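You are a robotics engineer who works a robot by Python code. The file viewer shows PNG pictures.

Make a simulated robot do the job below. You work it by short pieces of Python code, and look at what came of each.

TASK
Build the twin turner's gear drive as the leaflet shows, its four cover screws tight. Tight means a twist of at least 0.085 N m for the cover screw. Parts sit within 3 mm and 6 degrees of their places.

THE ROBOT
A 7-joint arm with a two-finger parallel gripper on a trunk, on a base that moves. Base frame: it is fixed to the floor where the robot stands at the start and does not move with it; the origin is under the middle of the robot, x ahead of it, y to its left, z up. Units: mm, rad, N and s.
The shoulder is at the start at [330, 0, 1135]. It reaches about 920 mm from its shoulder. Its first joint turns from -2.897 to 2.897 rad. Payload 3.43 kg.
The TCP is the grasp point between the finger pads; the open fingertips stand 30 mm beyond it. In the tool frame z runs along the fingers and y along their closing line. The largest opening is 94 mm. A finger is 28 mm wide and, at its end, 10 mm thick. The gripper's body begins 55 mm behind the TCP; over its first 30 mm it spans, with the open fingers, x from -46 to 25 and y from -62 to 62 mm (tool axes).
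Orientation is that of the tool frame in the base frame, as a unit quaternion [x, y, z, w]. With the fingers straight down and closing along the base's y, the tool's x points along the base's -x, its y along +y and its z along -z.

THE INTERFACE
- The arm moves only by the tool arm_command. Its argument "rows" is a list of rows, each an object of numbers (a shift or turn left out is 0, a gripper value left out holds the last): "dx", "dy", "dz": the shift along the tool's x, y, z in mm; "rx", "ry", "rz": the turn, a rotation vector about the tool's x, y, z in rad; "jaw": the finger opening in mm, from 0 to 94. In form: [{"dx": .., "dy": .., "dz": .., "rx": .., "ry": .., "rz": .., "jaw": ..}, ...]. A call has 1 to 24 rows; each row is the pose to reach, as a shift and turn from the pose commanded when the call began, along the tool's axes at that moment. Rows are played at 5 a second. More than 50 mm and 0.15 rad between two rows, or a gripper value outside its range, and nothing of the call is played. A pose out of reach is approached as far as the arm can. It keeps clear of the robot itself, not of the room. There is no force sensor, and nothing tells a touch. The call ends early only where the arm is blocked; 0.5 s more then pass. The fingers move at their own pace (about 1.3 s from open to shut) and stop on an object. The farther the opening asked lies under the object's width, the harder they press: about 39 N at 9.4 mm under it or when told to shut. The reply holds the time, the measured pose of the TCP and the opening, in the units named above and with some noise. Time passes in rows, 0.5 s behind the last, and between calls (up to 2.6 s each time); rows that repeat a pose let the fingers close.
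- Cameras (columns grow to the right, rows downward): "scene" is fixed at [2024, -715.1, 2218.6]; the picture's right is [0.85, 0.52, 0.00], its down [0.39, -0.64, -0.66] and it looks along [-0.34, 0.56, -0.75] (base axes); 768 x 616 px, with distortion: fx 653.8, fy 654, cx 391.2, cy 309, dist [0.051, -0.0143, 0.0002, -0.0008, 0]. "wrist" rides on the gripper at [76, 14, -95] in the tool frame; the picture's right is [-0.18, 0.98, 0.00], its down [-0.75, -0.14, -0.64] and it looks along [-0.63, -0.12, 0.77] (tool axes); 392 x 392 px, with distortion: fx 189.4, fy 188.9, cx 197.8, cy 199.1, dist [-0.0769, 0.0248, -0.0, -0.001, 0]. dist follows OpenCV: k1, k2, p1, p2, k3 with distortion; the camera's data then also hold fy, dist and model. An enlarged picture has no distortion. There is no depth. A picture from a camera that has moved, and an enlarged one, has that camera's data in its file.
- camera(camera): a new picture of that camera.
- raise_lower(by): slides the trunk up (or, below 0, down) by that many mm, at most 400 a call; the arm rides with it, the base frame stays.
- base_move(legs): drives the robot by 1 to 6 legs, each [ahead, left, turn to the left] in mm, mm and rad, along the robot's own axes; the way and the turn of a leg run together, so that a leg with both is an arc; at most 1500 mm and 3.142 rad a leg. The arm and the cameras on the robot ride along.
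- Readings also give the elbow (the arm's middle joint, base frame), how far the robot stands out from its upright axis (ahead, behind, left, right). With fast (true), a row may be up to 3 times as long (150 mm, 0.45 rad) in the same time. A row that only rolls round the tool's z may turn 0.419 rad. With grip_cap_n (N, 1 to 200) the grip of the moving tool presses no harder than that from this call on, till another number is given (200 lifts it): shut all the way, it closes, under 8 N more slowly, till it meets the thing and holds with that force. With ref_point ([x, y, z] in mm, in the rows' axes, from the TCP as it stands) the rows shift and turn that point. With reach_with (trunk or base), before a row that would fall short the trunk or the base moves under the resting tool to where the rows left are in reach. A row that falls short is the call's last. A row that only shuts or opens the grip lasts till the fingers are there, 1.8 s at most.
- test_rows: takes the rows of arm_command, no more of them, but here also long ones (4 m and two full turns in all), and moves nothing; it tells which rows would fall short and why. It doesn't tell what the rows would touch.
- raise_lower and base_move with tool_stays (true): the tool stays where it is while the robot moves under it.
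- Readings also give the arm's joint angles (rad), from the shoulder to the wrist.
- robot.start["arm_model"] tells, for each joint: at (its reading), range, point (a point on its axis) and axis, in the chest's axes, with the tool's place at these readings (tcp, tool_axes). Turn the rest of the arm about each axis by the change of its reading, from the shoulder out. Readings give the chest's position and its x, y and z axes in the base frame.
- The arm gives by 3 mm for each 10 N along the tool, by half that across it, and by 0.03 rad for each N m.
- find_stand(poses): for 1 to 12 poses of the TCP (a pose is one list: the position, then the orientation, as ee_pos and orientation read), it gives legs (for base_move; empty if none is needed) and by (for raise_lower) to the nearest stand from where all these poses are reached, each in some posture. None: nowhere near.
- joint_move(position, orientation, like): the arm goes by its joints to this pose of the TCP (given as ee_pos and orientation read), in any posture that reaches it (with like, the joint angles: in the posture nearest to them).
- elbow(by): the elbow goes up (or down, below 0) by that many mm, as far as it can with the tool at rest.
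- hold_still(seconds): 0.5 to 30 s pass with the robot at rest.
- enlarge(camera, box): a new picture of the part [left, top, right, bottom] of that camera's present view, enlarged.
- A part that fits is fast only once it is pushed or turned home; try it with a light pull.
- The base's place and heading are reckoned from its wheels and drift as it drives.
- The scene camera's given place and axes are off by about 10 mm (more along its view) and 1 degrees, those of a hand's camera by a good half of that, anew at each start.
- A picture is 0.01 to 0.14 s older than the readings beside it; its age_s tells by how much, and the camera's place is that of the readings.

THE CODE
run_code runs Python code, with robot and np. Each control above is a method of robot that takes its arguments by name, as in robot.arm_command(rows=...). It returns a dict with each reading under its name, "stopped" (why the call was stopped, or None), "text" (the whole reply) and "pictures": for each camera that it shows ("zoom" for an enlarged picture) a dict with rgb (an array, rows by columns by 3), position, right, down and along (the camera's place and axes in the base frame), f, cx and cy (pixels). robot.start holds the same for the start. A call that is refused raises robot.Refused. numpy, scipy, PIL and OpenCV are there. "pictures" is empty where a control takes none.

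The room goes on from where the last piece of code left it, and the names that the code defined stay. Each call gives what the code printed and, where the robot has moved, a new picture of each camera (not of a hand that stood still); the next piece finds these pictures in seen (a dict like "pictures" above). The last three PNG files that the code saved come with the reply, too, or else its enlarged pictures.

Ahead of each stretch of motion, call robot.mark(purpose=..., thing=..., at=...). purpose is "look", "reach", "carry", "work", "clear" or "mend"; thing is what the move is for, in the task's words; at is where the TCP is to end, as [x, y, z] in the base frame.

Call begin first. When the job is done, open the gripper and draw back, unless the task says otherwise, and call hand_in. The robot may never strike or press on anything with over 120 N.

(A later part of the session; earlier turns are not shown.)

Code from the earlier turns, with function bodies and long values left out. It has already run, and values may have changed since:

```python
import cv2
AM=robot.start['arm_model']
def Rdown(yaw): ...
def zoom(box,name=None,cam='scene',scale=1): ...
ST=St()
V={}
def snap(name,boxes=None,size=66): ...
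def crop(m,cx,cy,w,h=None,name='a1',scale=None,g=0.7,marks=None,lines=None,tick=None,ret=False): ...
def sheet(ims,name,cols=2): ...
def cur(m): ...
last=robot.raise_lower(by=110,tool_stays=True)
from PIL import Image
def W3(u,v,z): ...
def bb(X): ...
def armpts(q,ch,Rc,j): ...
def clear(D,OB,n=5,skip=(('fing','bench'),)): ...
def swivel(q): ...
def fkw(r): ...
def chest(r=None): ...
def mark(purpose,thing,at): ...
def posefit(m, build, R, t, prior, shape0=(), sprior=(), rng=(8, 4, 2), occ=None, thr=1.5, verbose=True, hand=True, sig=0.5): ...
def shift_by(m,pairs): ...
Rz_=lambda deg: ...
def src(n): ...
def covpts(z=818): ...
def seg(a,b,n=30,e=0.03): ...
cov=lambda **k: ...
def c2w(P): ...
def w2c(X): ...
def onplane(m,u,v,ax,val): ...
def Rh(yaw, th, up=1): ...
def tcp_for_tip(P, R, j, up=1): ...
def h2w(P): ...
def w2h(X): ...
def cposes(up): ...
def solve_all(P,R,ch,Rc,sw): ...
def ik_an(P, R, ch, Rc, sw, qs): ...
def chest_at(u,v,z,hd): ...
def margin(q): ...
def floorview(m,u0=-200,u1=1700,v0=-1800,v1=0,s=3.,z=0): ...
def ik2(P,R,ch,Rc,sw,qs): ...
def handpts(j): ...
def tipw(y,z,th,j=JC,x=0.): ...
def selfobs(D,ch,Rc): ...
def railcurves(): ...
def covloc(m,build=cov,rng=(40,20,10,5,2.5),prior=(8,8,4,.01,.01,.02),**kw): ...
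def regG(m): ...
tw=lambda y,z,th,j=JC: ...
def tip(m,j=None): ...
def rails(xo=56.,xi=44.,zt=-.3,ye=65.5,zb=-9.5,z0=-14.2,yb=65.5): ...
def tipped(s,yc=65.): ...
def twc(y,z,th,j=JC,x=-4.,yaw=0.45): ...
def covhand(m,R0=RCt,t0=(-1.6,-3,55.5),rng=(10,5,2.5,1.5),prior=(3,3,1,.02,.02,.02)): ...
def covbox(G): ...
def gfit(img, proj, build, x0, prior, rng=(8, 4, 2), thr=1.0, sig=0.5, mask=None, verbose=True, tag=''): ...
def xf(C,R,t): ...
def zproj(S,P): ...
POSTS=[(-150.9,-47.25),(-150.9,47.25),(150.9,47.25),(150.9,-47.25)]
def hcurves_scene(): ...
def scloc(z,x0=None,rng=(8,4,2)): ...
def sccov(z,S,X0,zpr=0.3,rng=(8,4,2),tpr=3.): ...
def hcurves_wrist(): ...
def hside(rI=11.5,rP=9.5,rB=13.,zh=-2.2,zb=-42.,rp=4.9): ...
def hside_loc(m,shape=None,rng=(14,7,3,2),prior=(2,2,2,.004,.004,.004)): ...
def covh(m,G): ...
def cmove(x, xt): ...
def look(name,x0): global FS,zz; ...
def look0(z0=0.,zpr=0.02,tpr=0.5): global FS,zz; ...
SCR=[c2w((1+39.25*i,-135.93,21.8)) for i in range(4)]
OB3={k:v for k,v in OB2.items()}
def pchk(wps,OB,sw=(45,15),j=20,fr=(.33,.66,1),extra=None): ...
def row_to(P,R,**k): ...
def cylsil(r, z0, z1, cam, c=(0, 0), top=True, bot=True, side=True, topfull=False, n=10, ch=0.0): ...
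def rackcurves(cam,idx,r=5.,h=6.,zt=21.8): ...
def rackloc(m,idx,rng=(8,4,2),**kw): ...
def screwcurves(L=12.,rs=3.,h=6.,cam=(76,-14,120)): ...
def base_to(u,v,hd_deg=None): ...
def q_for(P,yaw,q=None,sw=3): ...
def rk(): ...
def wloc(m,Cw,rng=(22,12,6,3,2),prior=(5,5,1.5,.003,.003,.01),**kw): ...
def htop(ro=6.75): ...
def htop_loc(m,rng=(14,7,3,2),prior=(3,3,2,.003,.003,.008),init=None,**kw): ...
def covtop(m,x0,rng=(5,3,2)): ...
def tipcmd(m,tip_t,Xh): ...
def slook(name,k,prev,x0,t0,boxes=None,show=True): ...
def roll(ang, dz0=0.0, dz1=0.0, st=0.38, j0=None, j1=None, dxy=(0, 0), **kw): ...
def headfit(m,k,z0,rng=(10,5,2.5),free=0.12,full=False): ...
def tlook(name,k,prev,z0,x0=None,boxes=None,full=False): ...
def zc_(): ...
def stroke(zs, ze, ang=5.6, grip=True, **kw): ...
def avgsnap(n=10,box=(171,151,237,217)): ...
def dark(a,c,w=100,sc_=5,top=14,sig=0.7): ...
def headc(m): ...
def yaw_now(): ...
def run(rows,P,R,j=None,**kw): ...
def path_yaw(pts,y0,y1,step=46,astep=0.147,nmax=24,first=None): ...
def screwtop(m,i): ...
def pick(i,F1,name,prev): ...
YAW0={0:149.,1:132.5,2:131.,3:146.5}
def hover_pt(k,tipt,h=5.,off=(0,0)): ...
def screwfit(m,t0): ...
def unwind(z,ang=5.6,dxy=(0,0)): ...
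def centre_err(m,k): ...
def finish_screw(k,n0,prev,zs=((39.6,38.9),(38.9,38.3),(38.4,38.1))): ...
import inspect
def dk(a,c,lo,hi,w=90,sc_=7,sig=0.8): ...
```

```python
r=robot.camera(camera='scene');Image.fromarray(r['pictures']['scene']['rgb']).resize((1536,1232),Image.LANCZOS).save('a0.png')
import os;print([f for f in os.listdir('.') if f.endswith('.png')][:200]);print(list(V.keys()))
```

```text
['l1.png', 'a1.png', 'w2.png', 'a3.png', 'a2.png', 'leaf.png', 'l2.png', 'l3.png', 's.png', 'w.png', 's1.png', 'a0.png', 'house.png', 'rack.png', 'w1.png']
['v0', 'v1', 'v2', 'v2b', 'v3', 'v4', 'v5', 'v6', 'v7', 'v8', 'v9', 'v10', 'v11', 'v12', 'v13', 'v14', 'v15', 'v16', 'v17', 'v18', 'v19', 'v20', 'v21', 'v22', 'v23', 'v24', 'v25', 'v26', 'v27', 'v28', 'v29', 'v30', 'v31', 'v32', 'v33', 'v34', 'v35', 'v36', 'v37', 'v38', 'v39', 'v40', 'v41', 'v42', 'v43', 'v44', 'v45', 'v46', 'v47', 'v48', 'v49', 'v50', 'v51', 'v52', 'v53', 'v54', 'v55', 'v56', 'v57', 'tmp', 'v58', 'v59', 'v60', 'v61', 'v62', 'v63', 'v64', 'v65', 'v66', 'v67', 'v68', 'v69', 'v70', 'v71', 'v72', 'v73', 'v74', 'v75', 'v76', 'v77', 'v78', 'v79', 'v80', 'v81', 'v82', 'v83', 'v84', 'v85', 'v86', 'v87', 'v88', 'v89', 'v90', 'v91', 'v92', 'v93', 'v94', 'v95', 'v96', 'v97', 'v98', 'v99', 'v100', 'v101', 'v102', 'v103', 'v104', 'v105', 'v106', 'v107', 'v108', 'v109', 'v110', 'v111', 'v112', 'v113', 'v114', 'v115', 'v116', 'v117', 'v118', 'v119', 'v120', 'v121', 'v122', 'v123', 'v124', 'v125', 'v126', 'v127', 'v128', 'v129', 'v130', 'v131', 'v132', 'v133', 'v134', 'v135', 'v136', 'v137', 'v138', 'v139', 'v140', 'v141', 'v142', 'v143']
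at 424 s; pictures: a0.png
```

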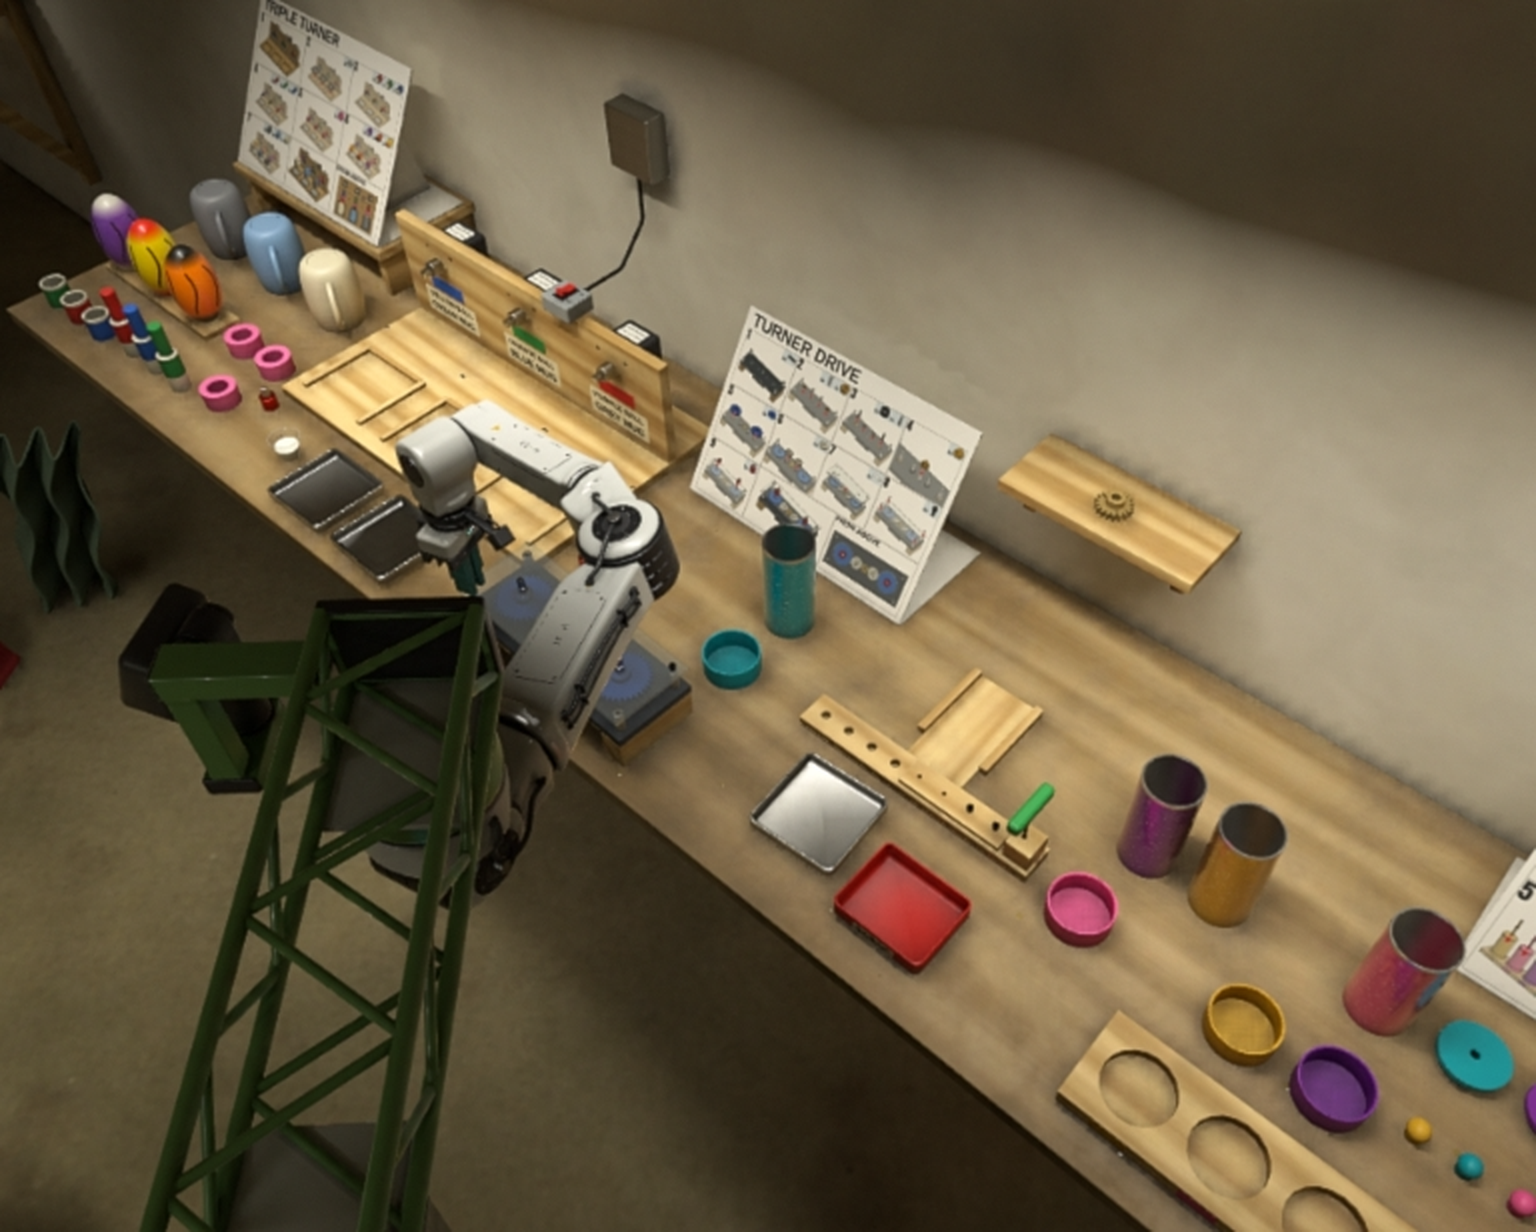

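```python
a=zoom((425,232,480,287));b=zoom((345,218,400,273));c=zoom((368,230,423,285))
sheet([Image.fromarray(x['rgb']) for x in (a,b,c)],'a0',3);print(a['rgb'].shape)
```

```text
(614, 768, 3)
at 424 s; pictures: none, as the robot has not moved
```

View a0.png

```text
The path a0.png is not an absolute path, it should start with `/`. Maybe you meant /a0.png?
```

```python
print(os.getcwd())
sheet([Image.fromarray(x['rgb']) for x in (a,b,c)],'l1',2)
```

```text
/workdir/runs/start0
at 424 s; pictures: l1.png
```

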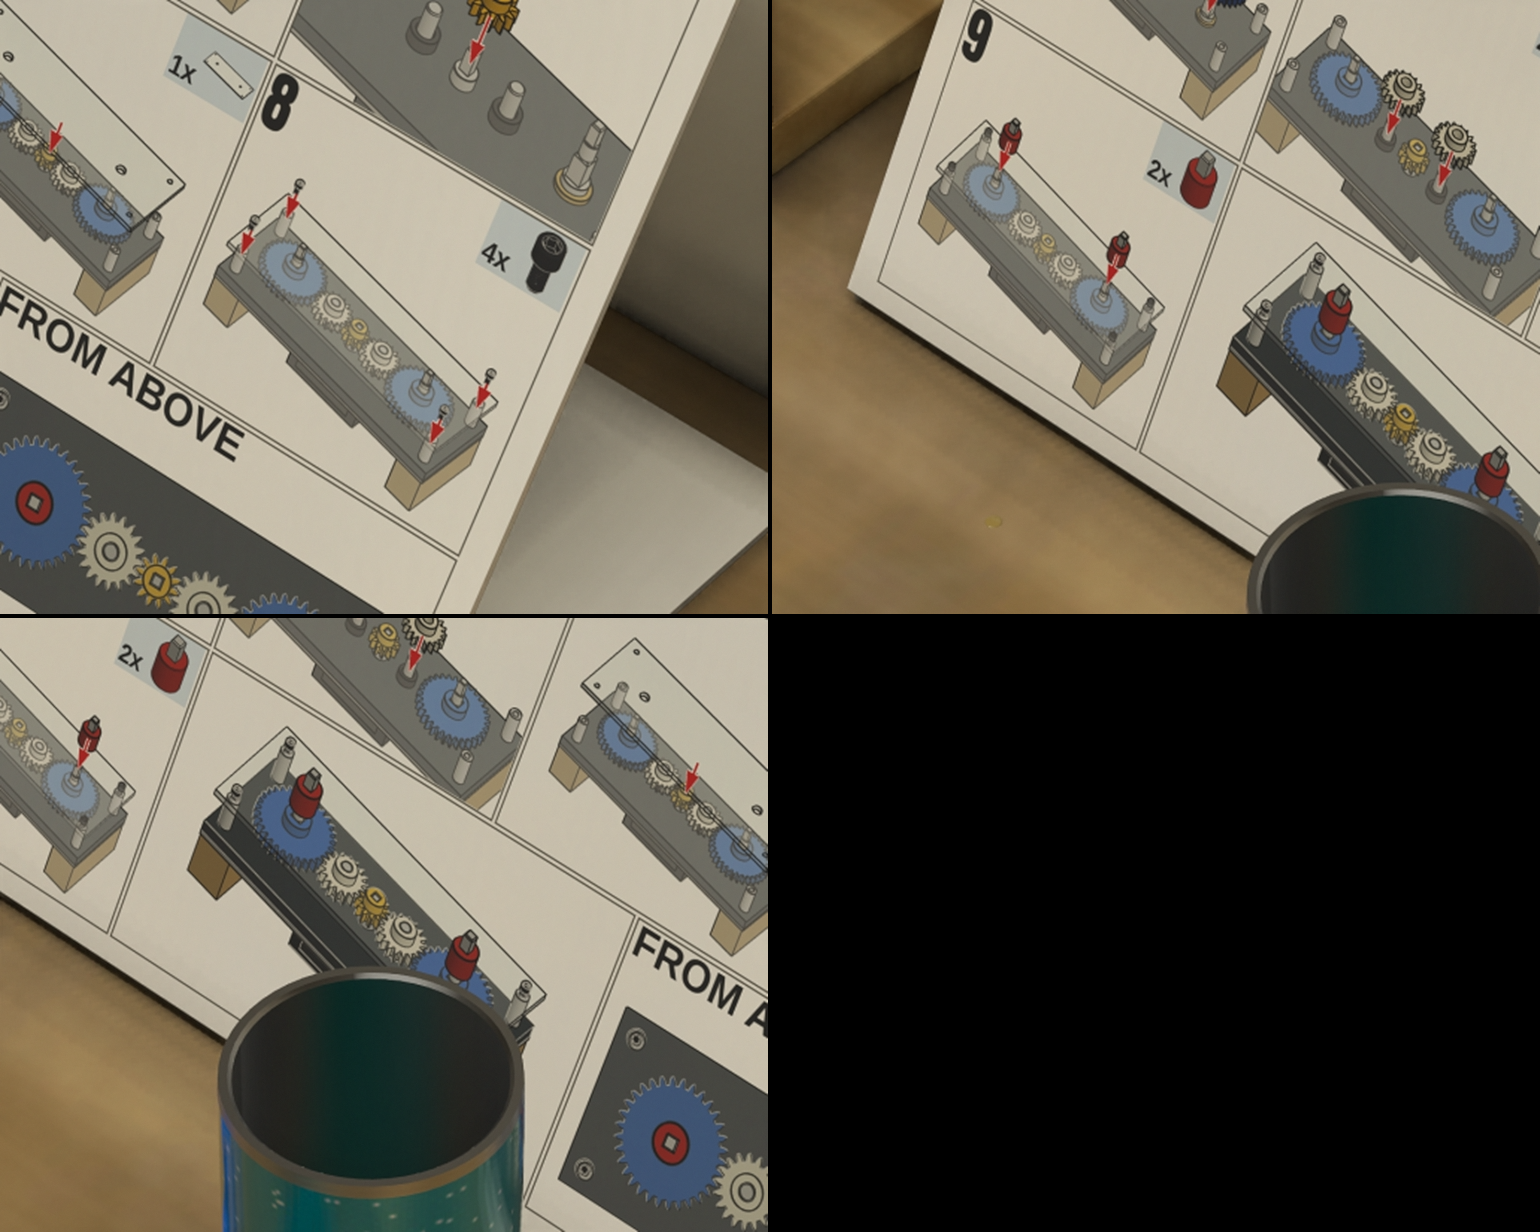

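```python
print([s.round(1) for s in SCR],bb(ST.p),last['joint angles'])
y0=yaw_now();H_=SCR[2]+[0,0,46]
pts=[(ST.p+[0,0,22],11),(W3(-100,-30,985),None),(W3(230,60,985),None),(H_+[-60,0,55],None),(H_+[0,0,14],30),(H_,10)]
print([bb(p[0]) for p in pts])
rows,P,R=path_yaw(pts,y0,-9.6,first=[dict(jaw=20.)]);print(len(rows));print(robot.test_rows(rows=rows)['text'])
```

```text
[array([1649.8,  172.4,  836.1]), array([1688.5,  165.9,  836.1]), array([1727.2,  159.4,  836.1]), array([1765.9,  152.9,  836.1])] [-145.6  -37.5  932.6] [0.531, 1.655, -1.738, 1.332, -1.447, 1.431, 2.796]
[array([-145.6,  -37.5,  954.6]), array([-100.,  -30.,  985.]), array([230.,  60., 985.]), array([492.3, 151.7, 937.1]), array([551.5, 161.7, 896.1]), array([551.5, 161.7, 882.1])]
22
every row is in reach
at 424 s; pictures: scene, wrist
```

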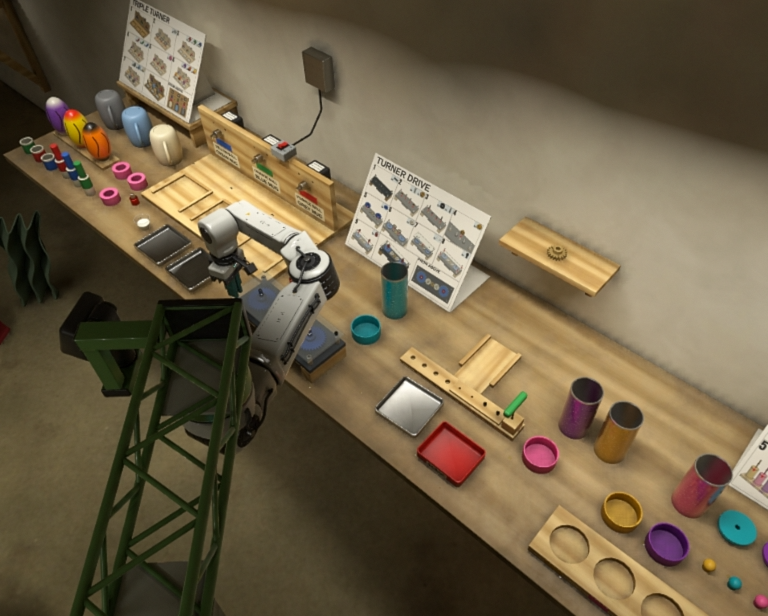

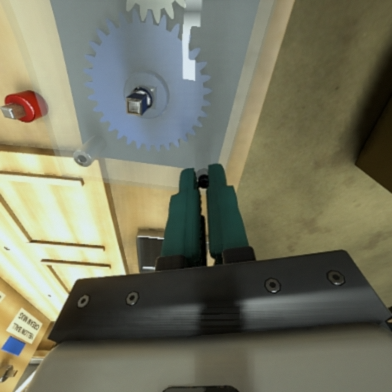

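```python
mark('reach','cover screw (third) in the rack',SCR[2]+[0,0,24])
run(rows,P,R,20.)
m=snap('v144');F=rackloc(m,(2,3),rng=(14,7,3,2));F1=screwtop(m,2);print(F1['t'].round(2))
crop(m,1285,1050,500,name='a0',g=0.6,lines=[F['uv'],F1['uv']])
```

```text
t=429.4 stopped=None fk=[1727.51  158.81  883.65] ee=[1741.4, 156.5, 883.7] fk-cmd=[ 0.31 -0.63  1.55] rot(mrad,tool)=[ 1.61 -6.21 -0.15] grip=19.5 q=[1.817, 1.52, -1.686, 1.145, -1.576, 1.447, -1.489] trunk=[-349.0, 261.0]
posefit v144 t [ 79.31 135.62  67.55] drot deg [ 0.05  0.15 -0.14] shape [] n 130/136/149 rms 0.37
  tool [550.9 162.3 882.9] tool-fk [-0.81  1.31 -0.77] tool-cmd [-0.5   0.68  0.79] rot-fk [-0.08 -0.14  0.14]
posefit v144 t [-0.09 -0.5  46.79] drot deg [-0.04  0.03 -0.  ] shape [] n 44/58/74 rms 0.57
[-0.09 -0.5  46.79]
at 429 s; pictures: scene, wrist, a0.png
```

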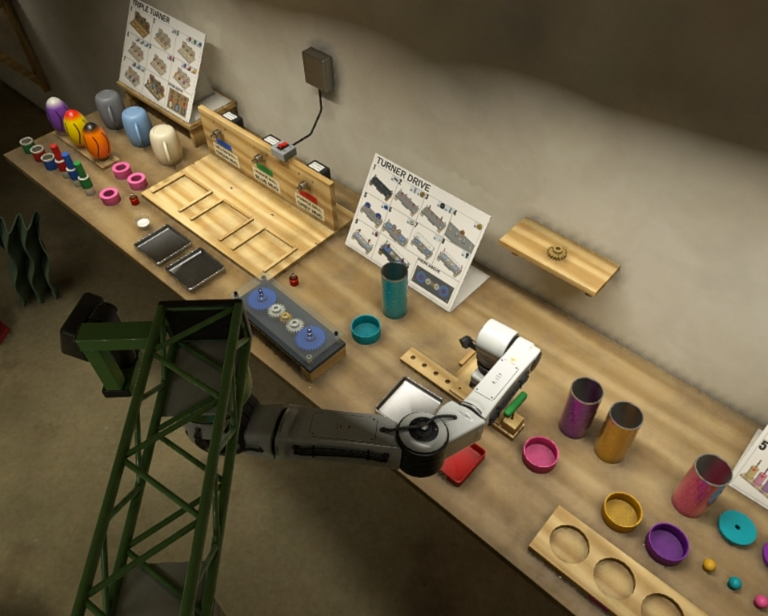

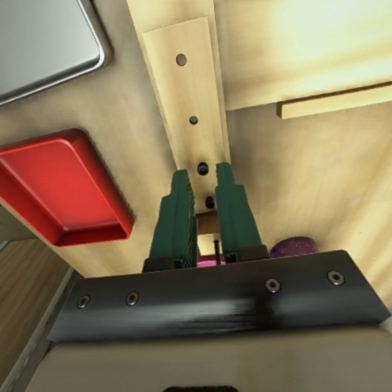

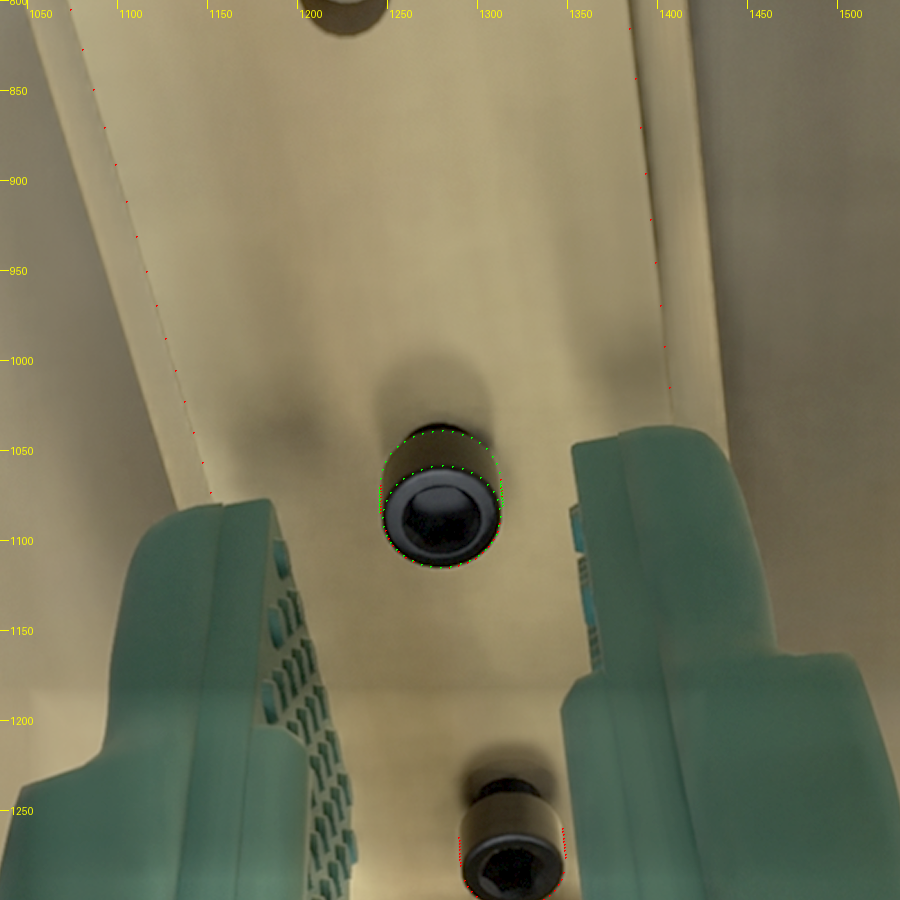

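```python
H=pick(2,F1,'v145','v144');print(H['t'].round(2),last['grip_width'])
za=zoom((225,262,355,392),'l1')
```

```text
t=431.3 stopped=None fk=[1727.3   158.59  860.9 ] ee=[1741.7, 154.4, 858.1] fk-cmd=[ 0.09 -0.34  1.39] rot(mrad,tool)=[-0.12 -6.13  1.61] grip=8.7 q=[1.813, 1.489, -1.705, 1.133, -1.595, 1.415, -1.491] trunk=[-349.0, 261.0]
posefit v145 t [ 79.7  135.87  44.49] drot deg [-0.03 -0.07  0.11] shape [] n 64/65/70 rms 0.35
  tool [551.  161.6 859.4] tool-fk [-0.56  0.82 -1.48] tool-cmd [-0.46  0.47 -0.09] rot-fk [-0.04 -0.07  0.03]
posefit v145 t [ 0.22  0.05 23.32] drot deg [-0. -0. -0.] shape [] n 9/9/9 rms 0.15
expected in tool [-0.27  0.12 23.32]
[ 0.22  0.05 23.32] 8.7
at 431 s; pictures: scene, wrist, a0.png, l1.png
```

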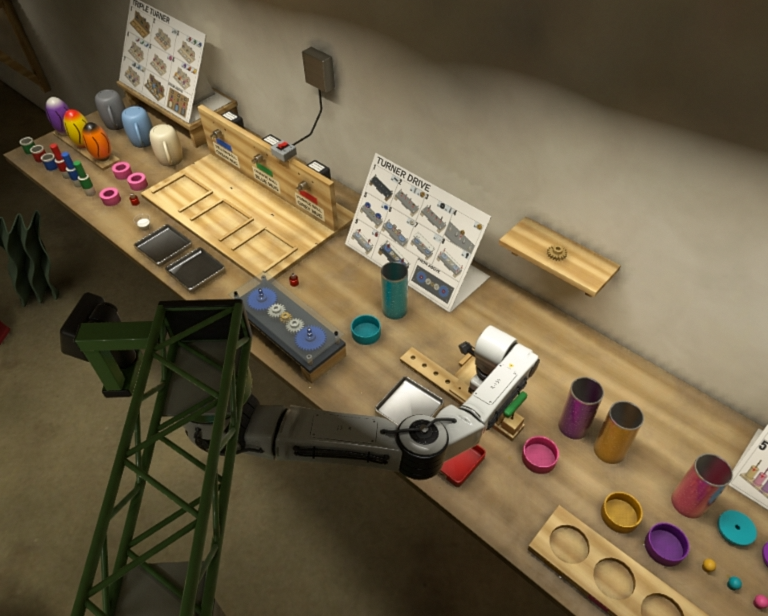

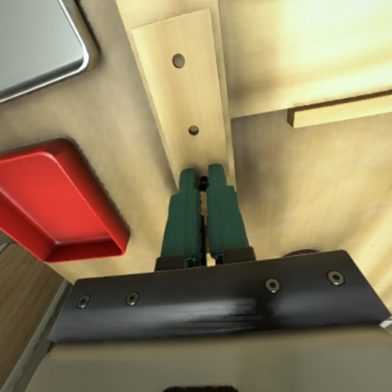

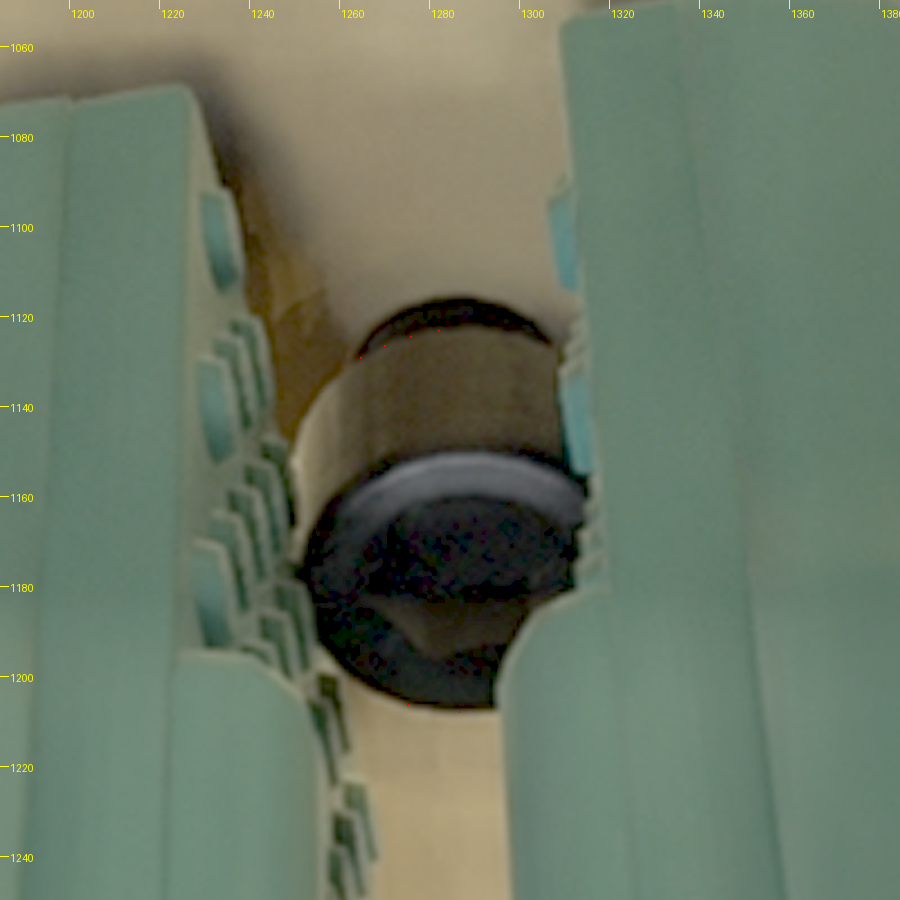

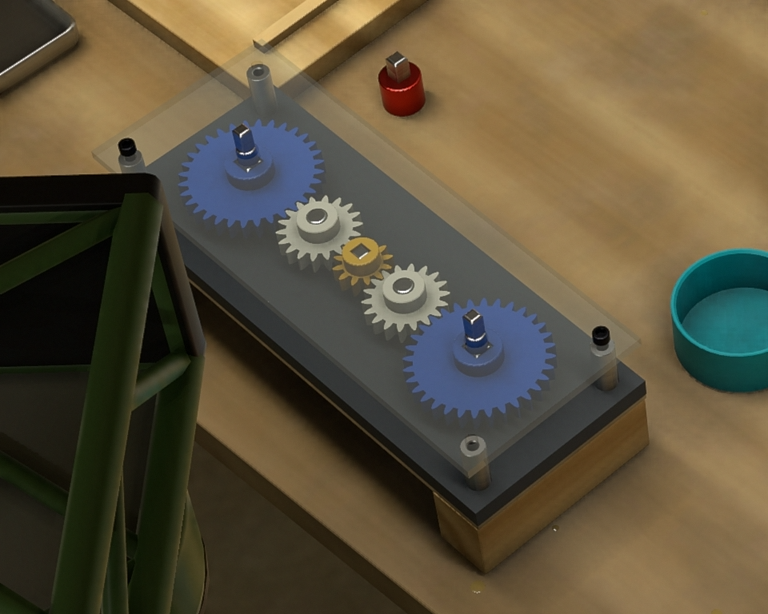

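```python
for k in ['v%d'%i for i in range(130,144)]:
    m=V[k]
    if 'tool' in m: print(k,w2h(m['tool'][0]).round(1),'tool-cmd',(m['tool'][0]-m['cmd'][0]).round(2),'tool-fk',(m['tool'][0]-m['fk'][0]).round(2),'q',m['q'].round(2),'cov' in m and m['cov']['x'].round(2))
k=1;Ph=hover_pt(k,H['t']+[0,0,17.3],5)+[3.0,1.5,0.8]
y0=yaw_now();print(y0)
pts=[(ST.p+[0,0,20],10),(W3(440,140,940),None),(W3(230,70,985),None),(W3(-110,55,980),None),(Ph+[0,0,12],30),(Ph,10)]
print([bb(p[0]) for p in pts])
rows,P,R=path_yaw(pts,y0,YAW0[k]);print(len(rows));print(robot.test_rows(rows=rows)['text'])
print(OB3)
```

```text
v130 [151.4  47.7  37.2] tool-cmd [-0.82  1.39 -0.86] tool-fk [-2.08  0.23  0.67] q [ 1.34  1.78 -1.76  1.82 -1.42  1.34  2.78] False
v131 [151.   47.5  36.8] tool-cmd [-1.28  1.23 -0.7 ] tool-fk [-2.94  0.47  0.02] q [ 1.34  1.77 -1.76  1.82 -1.43  1.34  2.78] [ 0.06  0.12 -1.86]
v132 [149.6  46.6  36.6] tool-cmd [-2.83  0.67 -1.08] tool-fk [-1.31 -0.58 -0.34] q [ 1.34  1.74 -1.73  1.83 -1.45  1.37  2.27] False
v133 [150.9  47.8  36.7] tool-cmd [-1.31  1.64 -0.99] tool-fk [-2.22 -0.33 -0.53] q [ 1.34  1.76 -1.76  1.82 -1.42  1.35  2.77] [ 0.01  0.2  -1.82]
v134 [498.2 184.4 -13.4] tool-cmd [-1.32  2.77 -0.96] tool-fk [-0.55  1.12 -0.06] q [ 1.78  1.55 -1.7   1.22 -1.54  1.44 -1.39] False
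v135 [500.9 181.9 -33.8] tool-cmd [-0.3   2.41 -0.54] tool-fk [-0.07  0.78 -0.19] q [ 1.79  1.52 -1.72  1.22 -1.56  1.42 -1.39] False
v136 [-153.3  -49.7   52. ] tool-cmd [-2.99 -1.98 -0.92] tool-fk [-5.54 -2.68 -0.31] q [ 0.53  1.63 -1.62  1.33 -1.5   1.54 -2.79] False
v137 [-151.5  -45.9   50.4] tool-cmd [-2.61 -0.92 -0.09] tool-fk [-5.2  -2.21  0.21] q [ 0.54  1.63 -1.62  1.33 -1.5   1.54 -2.79] False
v138 [-152.   -47.3   41.3] tool-cmd [-2.89 -1.04  0.18] tool-fk [-5.08 -2.45 -0.96] q [ 0.54  1.62 -1.63  1.33 -1.51  1.53 -2.79] [ 0.06 -0.06 -1.55]
v139 [-151.8  -47.9   40.8] tool-cmd [-2.85 -1.7   1.4 ] tool-fk [-4.68 -2.29  0.68] q [ 0.53  1.68 -1.75  1.33 -1.42  1.43  2.8 ] False
v140 [-151.5  -47.6   38.4] tool-cmd [-3.3  -1.88 -1.04] tool-fk [-4.46 -3.14  0.18] q [ 0.53  1.66 -1.74  1.33 -1.43  1.43  2.79] False
v141 [-153.6  -48.    37. ] tool-cmd [-5.42 -1.79 -1.15] tool-fk [-4.86 -1.65 -0.7 ] q [ 0.53  1.66 -1.74  1.33 -1.44  1.43  2.8 ] False
v142 [-151.9  -47.6   39.2] tool-cmd [-3.76 -1.78  1.1 ] tool-fk [-4.45 -2.83  0.34] q [ 0.54  1.64 -1.72  1.34 -1.47  1.44  2.28] False
v143 [-152.4  -47.5   41.5] tool-cmd [-4.18 -1.52  3.36] tool-fk [-4.39 -2.65  2.5 ] q [ 0.53  1.66 -1.74  1.33 -1.45  1.43  2.8 ] False
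-9.59999999999998
[array([551.6, 161.2, 879.5]), array([440., 140., 940.]), array([230.,  70., 985.]), array([-110.,   55.,  980.]), array([-141.3,   57. ,  958.9]), array([-141.3,   57. ,  946.9])]
20
every row is in reach
{'wall': ((-2000, 580, 0), (2000, 700, 3000)), 'shelf': ((345, 451, 1030), (635, 590, 1075)), 'brk': ((597, 472, 990), (624, 590, 1035)), 'purple': ((700, 232, 800), (786, 320, 950)), 'gold': ((799, 233, 800), (885, 321, 950)), 'pink': ((995, 240, 800), (1085, 330, 965)), 'teal': ((110, 228, 800), (196, 314, 965)), 'key': ((619, 118, 878), (641, 206, 906)), 'upright': ((-820, 370, 800), (-195, 460, 1005)), 'shafts': ((-110, -15, 800), (115, 15, 920)), 'housing': ((-170, -71, 800), (170, 71, 901)), 'bench': ((-1400, -110, 700), (1500, 590, 800.5)), 'leafT': ((1090, 370, 800), (1500, 590, 1080)), 'leaf0': ((-135, 365.0, 800), (278, 560, 843.5)), 'leaf1': ((-135, 390.5, 800), (278, 560, 887.0)), 'leaf2': ((-135, 416.0, 800), (278, 560, 930.5)), 'leaf3': ((-135, 441.5, 800), (278, 560, 974.0)), 'leaf4': ((-135, 467.0, 800), (278, 560, 1017.5)), 'leaf5': ((-135, 492.5, 800), (278, 560, 1061.0)), 'rack': ((310, 135, 800), (656, 187, 820)), 'blk': ((455, 141, 800), (610, 182, 826)), 'scr': ((467, 156, 800), (597, 167, 837)), 'kblk': ((612, 140, 800), (656, 183, 855)), 'red': ((500, -55, 800), (625, 60, 830)), 'silver': ((350, -10, 800), (485, 115, 815)), 'railL': ((416, 232, 800), (428, 363, 814.3)), 'railR': ((516, 232, 800), (528, 363, 814.3)), 'board': ((428, 187, 800), (516, 363, 804.8)), 'pinkcup': ((680, 115, 800), (765, 200, 835)), 'tcup': ((115, 105, 800), (205, 195, 835))}
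at 431 s; pictures: scene, wrist
```

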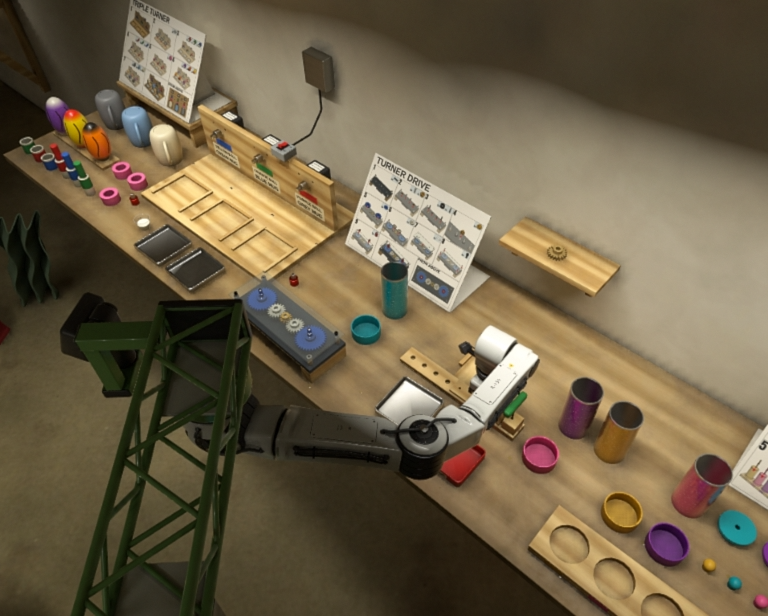

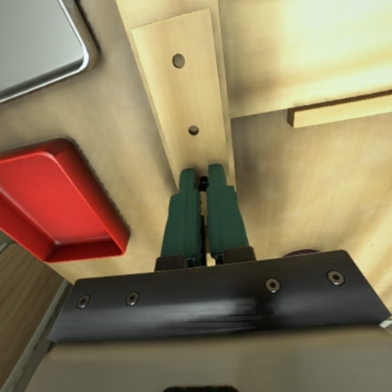

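```python
ch,Rc=chest();q0=V['v140']['q'].copy()
D=armpts(q0,ch,Rc,10);print('LF',clear(D,OB3,4))
for sw in (0,10,20,30,45):
    for yw in (132.5,-50,-188):
        q,e=ik2(Ph-[0,0,12],Rdown(np.radians(yw)),ch,Rc,sw,q0);D=armpts(q,ch,Rc,10);print(sw,yw,q.round(2),round(e,2),clear({k:v for k,v in D.items() if k in('upper','fore','wrist')},OB3,2),selfobs(D,ch,Rc))
```

```text
LF [(97.7, 'fing', 'shafts'), (116.7, 'fing', 'housing'), (175.7, 'body', 'shafts'), (194.7, 'body', 'housing')]
0 132.5 [-0.09  1.53 -1.93  0.48 -1.61  1.28  2.38] 0.0 [(155.5, 'upper', 'shafts'), (174.0, 'upper', 'housing')] (109.5, 'upper', 'head')
0 -50 [-0.09  1.53 -1.93  0.48 -1.61  1.28  5.57] 0.0 [(155.5, 'upper', 'shafts'), (174.0, 'upper', 'housing')] (109.5, 'upper', 'head')
0 -188 [-0.09  1.53 -1.93  0.48 -1.61  1.28  1.69] 0.0 [(155.5, 'upper', 'shafts'), (174.0, 'upper', 'housing')] (109.5, 'upper', 'head')
10 132.5 [-0.1   1.63 -2.12  0.48 -1.43  1.17  2.37] 0.0 [(177.6, 'upper', 'shafts'), (185.1, 'wrist', 'shafts')] (108.9, 'upper', 'head')
10 -50 [-0.1   1.63 -2.12  0.48 -1.43  1.17  5.56] 0.0 [(177.6, 'upper', 'shafts'), (185.1, 'wrist', 'shafts')] (108.9, 'upper', 'head')
10 -188 [-0.1   1.63 -2.12  0.48 -1.43  1.17  1.68] 0.0 [(177.6, 'upper', 'shafts'), (185.1, 'wrist', 'shafts')] (108.9, 'upper', 'head')
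20 132.5 [-0.12  1.72 -2.31  0.49 -1.24  1.06  2.35] 0.0 [(185.3, 'wrist', 'shafts'), (193.1, 'fore', 'shafts')] (108.2, 'upper', 'head')
20 -50 [-0.12  1.72 -2.31  0.49 -1.24  1.06  5.53] 0.0 [(185.2, 'wrist', 'shafts'), (193.1, 'fore', 'shafts')] (108.2, 'upper', 'head')
20 -188 [-0.12  1.72 -2.31  0.49 -1.24  1.06  1.66] 0.0 [(185.3, 'wrist', 'shafts'), (193.1, 'fore', 'shafts')] (108.2, 'upper', 'head')
30 132.5 [-0.16  1.81 -2.5   0.51 -1.05  0.96  2.31] 0.0 [(185.5, 'wrist', 'shafts'), (193.1, 'fore', 'shafts')] (107.5, 'upper', 'head')
30 -50 [-0.16  1.81 -2.5   0.51 -1.05  0.96  5.49] 0.0 [(185.5, 'wrist', 'shafts'), (193.1, 'fore', 'shafts')] (107.5, 'upper', 'head')
30 -188 [-0.16  1.81 -2.5   0.51 -1.05  0.96  1.62] 0.0 [(185.5, 'wrist', 'shafts'), (193.1, 'fore', 'shafts')] (107.5, 'upper', 'head')
45 132.5 [-0.24  1.94 -2.8   0.55 -0.76  0.81  2.2 ] 0.0 [(186.0, 'wrist', 'shafts'), (193.4, 'fore', 'shafts')] (106.9, 'upper', 'head')
45 -50 [-0.24  1.94 -2.8   0.55 -0.76  0.81  5.39] 0.0 [(186.0, 'wrist', 'shafts'), (193.4, 'fore', 'shafts')] (106.9, 'upper', 'head')
45 -188 [-0.24  1.94 -2.8   0.55 -0.76  0.81  1.51] 0.0 [(186.0, 'wrist', 'shafts'), (193.4, 'fore', 'shafts')] (106.9, 'upper', 'head')
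at 431 s; pictures: none, as the robot has not moved
```

```python
q0=np.array(AM['at']);print(fkw(last)[0],V['v145']['fk'][0])
ch,Rc=chest();qs_=V['v140']['q'].copy()
D=armpts(qs_,ch,Rc,10);print('LF',clear(D,OB3,4),swivel(qs_))
for sw in (5,15,30):
    for yw in (132.5,-188):
        q,e=ik2(Ph-[0,0,12],Rdown(np.radians(yw)),ch,Rc,sw,qs_);D=armpts(q,ch,Rc,10);print(sw,yw,q.round(2),round(e,2),clear({k_:v for k_,v in D.items() if k_ in('upper','fore','wrist')},OB3,2),selfobs(D,ch,Rc))
# names that my helpers read as globals, so that I do not overwrite them
import types,builtins
used=set()
def names(co):
    s=set(co.co_names)
    for c_ in co.co_consts:
        if isinstance(c_,types.CodeType): s|=names(c_)
    return s
for n_,f_ in list(globals().items()):
    if isinstance(f_,types.FunctionType) and f_.__globals__ is globals(): used|=names(f_.__code__)
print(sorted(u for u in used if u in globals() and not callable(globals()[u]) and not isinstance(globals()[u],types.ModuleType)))
```

```text
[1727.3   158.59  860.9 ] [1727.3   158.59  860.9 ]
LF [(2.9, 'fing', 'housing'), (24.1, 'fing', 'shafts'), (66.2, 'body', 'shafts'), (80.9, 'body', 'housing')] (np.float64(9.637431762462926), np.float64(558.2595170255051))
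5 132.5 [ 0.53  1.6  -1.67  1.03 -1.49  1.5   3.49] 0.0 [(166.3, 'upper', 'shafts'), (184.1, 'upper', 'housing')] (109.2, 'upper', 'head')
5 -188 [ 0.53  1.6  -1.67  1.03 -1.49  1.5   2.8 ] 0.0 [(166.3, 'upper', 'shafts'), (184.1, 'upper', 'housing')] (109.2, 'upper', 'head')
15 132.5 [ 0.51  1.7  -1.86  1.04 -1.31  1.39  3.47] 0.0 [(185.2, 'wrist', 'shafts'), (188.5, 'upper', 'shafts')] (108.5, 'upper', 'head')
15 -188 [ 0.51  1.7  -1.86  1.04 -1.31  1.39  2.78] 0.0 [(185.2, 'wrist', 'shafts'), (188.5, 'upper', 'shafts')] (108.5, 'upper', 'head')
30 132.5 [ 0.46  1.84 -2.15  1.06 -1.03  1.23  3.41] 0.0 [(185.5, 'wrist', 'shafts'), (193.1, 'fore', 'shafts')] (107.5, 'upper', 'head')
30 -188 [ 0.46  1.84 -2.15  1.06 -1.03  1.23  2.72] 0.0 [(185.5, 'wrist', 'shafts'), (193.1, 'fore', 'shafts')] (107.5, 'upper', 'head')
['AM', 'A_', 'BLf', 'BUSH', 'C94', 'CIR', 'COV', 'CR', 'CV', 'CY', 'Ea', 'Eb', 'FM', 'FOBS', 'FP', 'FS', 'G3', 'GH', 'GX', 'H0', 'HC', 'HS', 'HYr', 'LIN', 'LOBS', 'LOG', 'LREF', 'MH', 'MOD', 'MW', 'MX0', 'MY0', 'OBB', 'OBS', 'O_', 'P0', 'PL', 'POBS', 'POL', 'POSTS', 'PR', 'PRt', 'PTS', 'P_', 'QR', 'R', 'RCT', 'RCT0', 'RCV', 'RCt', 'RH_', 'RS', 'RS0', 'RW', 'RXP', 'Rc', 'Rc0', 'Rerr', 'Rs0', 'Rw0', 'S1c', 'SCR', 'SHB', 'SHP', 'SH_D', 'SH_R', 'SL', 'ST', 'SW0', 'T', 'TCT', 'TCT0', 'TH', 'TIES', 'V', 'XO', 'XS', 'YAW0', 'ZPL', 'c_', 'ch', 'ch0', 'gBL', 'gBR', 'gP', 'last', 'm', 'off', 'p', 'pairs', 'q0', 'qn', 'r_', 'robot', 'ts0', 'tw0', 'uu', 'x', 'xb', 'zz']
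at 431 s; pictures: none, as the robot has not moved
```

```python
mark('carry','cover screw (third) to the left-back hole',Ph-[0,0,12])
run(rows,P,R)
m,Gc,Fs=slook('v146',1,'v138',V['v138']['cov']['x'],H['t'])
```

```text
t=435.7 stopped=None fk=[1024.97  172.99  948.99] ee=[1041.1, 192.0, 948.3] fk-cmd=[-1.68  1.23  2.07] rot(mrad,tool)=[-0.19 -3.05 -2.23] grip=8.7 q=[0.527, 1.597, -1.62, 1.03, -1.524, 1.539, -2.801] trunk=[-349.0, 261.0]
posefit v146 t [ 0.44  1.09 54.91] drot deg [-0.11  0.05  0.1 ] shape [] n 119/143/252 rms 0.39
  tool [-154.47   47.66   54.91] tool-fk [-4.61 -1.78  0.42] tool-cmd [-6.29 -0.55  2.5 ] rot-fk [ 0.28 -0.15 -0.03] axis [-0.06  0.4 ]
  cover [-0.09 -0.04  0.03] yaw -0.87 n 165 hole offsets LF,LB,RB,RF [[-0.13, 0.09], [-0.05, 0.09], [-0.05, -0.17], [-0.13, -0.17]]
posefit v146 t [ 0.27  0.07 23.32] drot deg [0.39 0.6  0.  ] shape [] n 29/29/30 rms 0.36
  screw tip in tool [ 0.09 -0.05 40.72]
  tip rel. post [-3.51  0.68 14.19]
at 436 s; pictures: scene, wrist, a0.png
```

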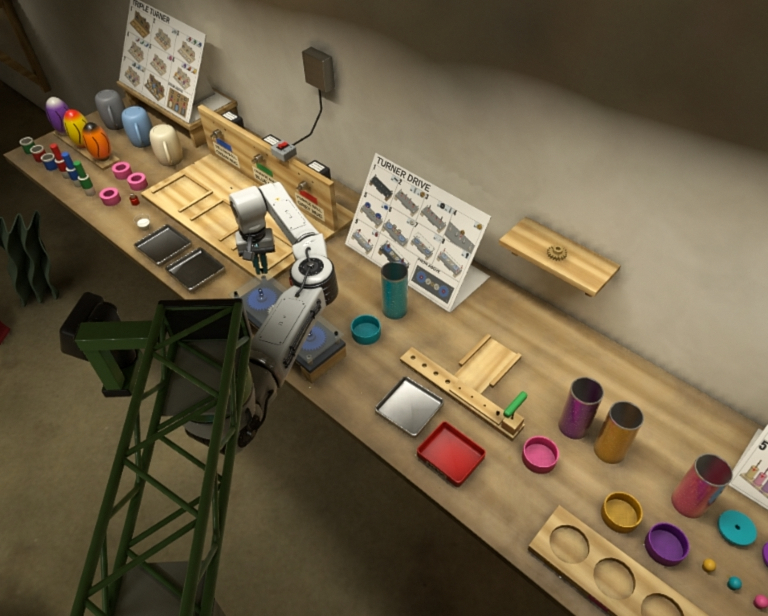

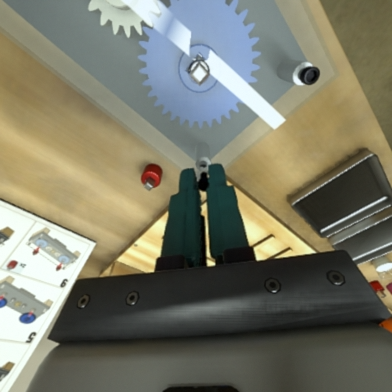

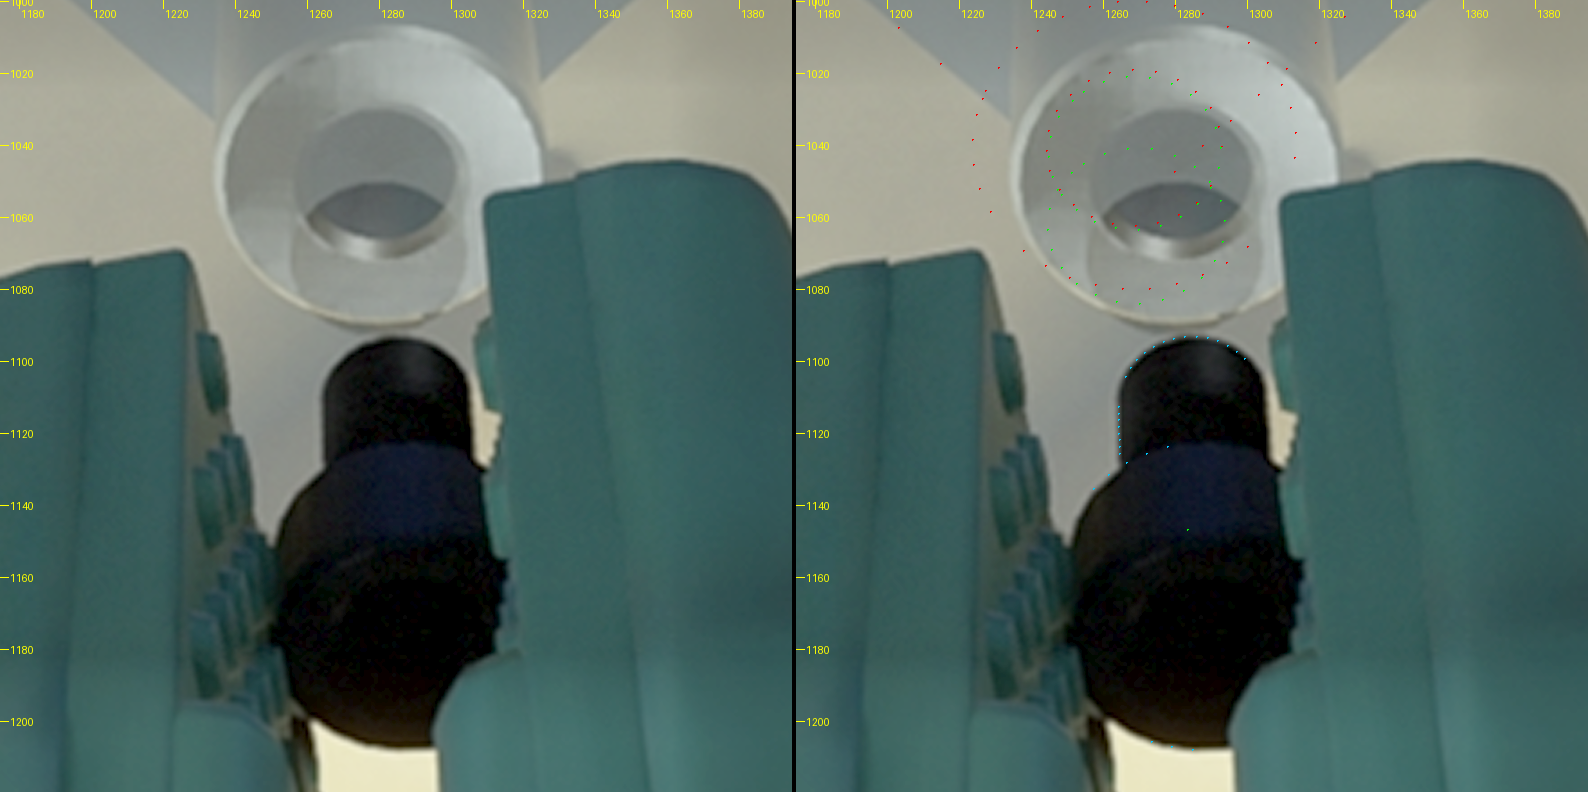

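```python
def refit(m,k,px,covx,Fs):
    shift_by(m,[(px,h2w((*POSTS[k],0)))]);F=htop_loc(m,rng=(8,4,2));Gc=covtop(m,covx);p_,R_=cur(m);print('  tip rel. post',(w2h(p_+R_@Fs['tip'])-[*POSTS[k],0]).round(2))
    sheet([crop(m,1285,1110,220,ret=True,scale=3.6,g=0.6,lines=[F['uv'],Gc['uv'],Fs['uv']]),crop(m,1400,800,1000,ret=True,scale=0.8,g=0.6,lines=[F['uv'],Gc['uv']])],'a0',2);return F,Gc
F,Gc=refit(m,1,(1280,1049),V['v138']['cov']['x'],Fs)
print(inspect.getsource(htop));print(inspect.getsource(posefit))
```

```text
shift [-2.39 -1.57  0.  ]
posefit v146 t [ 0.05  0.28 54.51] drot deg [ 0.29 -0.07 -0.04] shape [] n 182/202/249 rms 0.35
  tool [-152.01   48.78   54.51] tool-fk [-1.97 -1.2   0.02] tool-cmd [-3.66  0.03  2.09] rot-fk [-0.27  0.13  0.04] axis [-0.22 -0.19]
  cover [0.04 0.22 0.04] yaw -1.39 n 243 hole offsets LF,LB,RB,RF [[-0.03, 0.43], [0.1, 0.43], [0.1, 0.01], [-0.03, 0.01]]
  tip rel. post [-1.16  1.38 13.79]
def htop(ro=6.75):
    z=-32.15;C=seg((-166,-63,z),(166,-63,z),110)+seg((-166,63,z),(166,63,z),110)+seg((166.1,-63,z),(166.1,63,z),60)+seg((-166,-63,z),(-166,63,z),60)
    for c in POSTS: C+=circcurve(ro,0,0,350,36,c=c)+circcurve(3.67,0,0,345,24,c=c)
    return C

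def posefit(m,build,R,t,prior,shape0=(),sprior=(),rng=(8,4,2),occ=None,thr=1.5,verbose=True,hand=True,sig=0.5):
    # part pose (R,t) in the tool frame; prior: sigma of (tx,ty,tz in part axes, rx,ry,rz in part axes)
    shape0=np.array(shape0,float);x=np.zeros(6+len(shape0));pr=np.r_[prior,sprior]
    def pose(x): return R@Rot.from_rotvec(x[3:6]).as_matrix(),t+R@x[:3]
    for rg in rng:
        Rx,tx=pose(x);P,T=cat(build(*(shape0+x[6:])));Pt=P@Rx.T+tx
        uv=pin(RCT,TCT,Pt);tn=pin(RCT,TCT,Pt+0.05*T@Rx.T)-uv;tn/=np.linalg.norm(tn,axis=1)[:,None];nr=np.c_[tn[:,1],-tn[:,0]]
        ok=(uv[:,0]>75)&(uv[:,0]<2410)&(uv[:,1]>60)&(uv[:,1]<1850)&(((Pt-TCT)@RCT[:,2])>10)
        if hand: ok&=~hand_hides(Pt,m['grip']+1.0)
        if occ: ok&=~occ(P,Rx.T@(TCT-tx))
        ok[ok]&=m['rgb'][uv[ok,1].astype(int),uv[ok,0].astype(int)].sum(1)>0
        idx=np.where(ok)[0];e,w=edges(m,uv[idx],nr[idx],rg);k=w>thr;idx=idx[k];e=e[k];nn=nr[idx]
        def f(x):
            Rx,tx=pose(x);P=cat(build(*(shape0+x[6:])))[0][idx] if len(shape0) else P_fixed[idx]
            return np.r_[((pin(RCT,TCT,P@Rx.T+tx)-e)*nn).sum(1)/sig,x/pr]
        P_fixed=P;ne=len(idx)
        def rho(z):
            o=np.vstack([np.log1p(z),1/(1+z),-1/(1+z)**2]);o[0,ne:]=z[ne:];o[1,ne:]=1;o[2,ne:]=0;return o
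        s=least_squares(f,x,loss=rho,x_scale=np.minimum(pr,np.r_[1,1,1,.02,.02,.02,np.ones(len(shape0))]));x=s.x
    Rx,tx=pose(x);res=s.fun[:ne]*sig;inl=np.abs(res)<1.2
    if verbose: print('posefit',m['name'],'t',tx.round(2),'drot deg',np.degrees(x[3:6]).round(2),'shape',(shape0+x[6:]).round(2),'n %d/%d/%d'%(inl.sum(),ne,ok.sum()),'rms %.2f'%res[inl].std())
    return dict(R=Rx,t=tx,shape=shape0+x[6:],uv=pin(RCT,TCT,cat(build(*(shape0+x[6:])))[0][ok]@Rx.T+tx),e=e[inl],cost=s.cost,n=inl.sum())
at 436 s; pictures: a0.png
```

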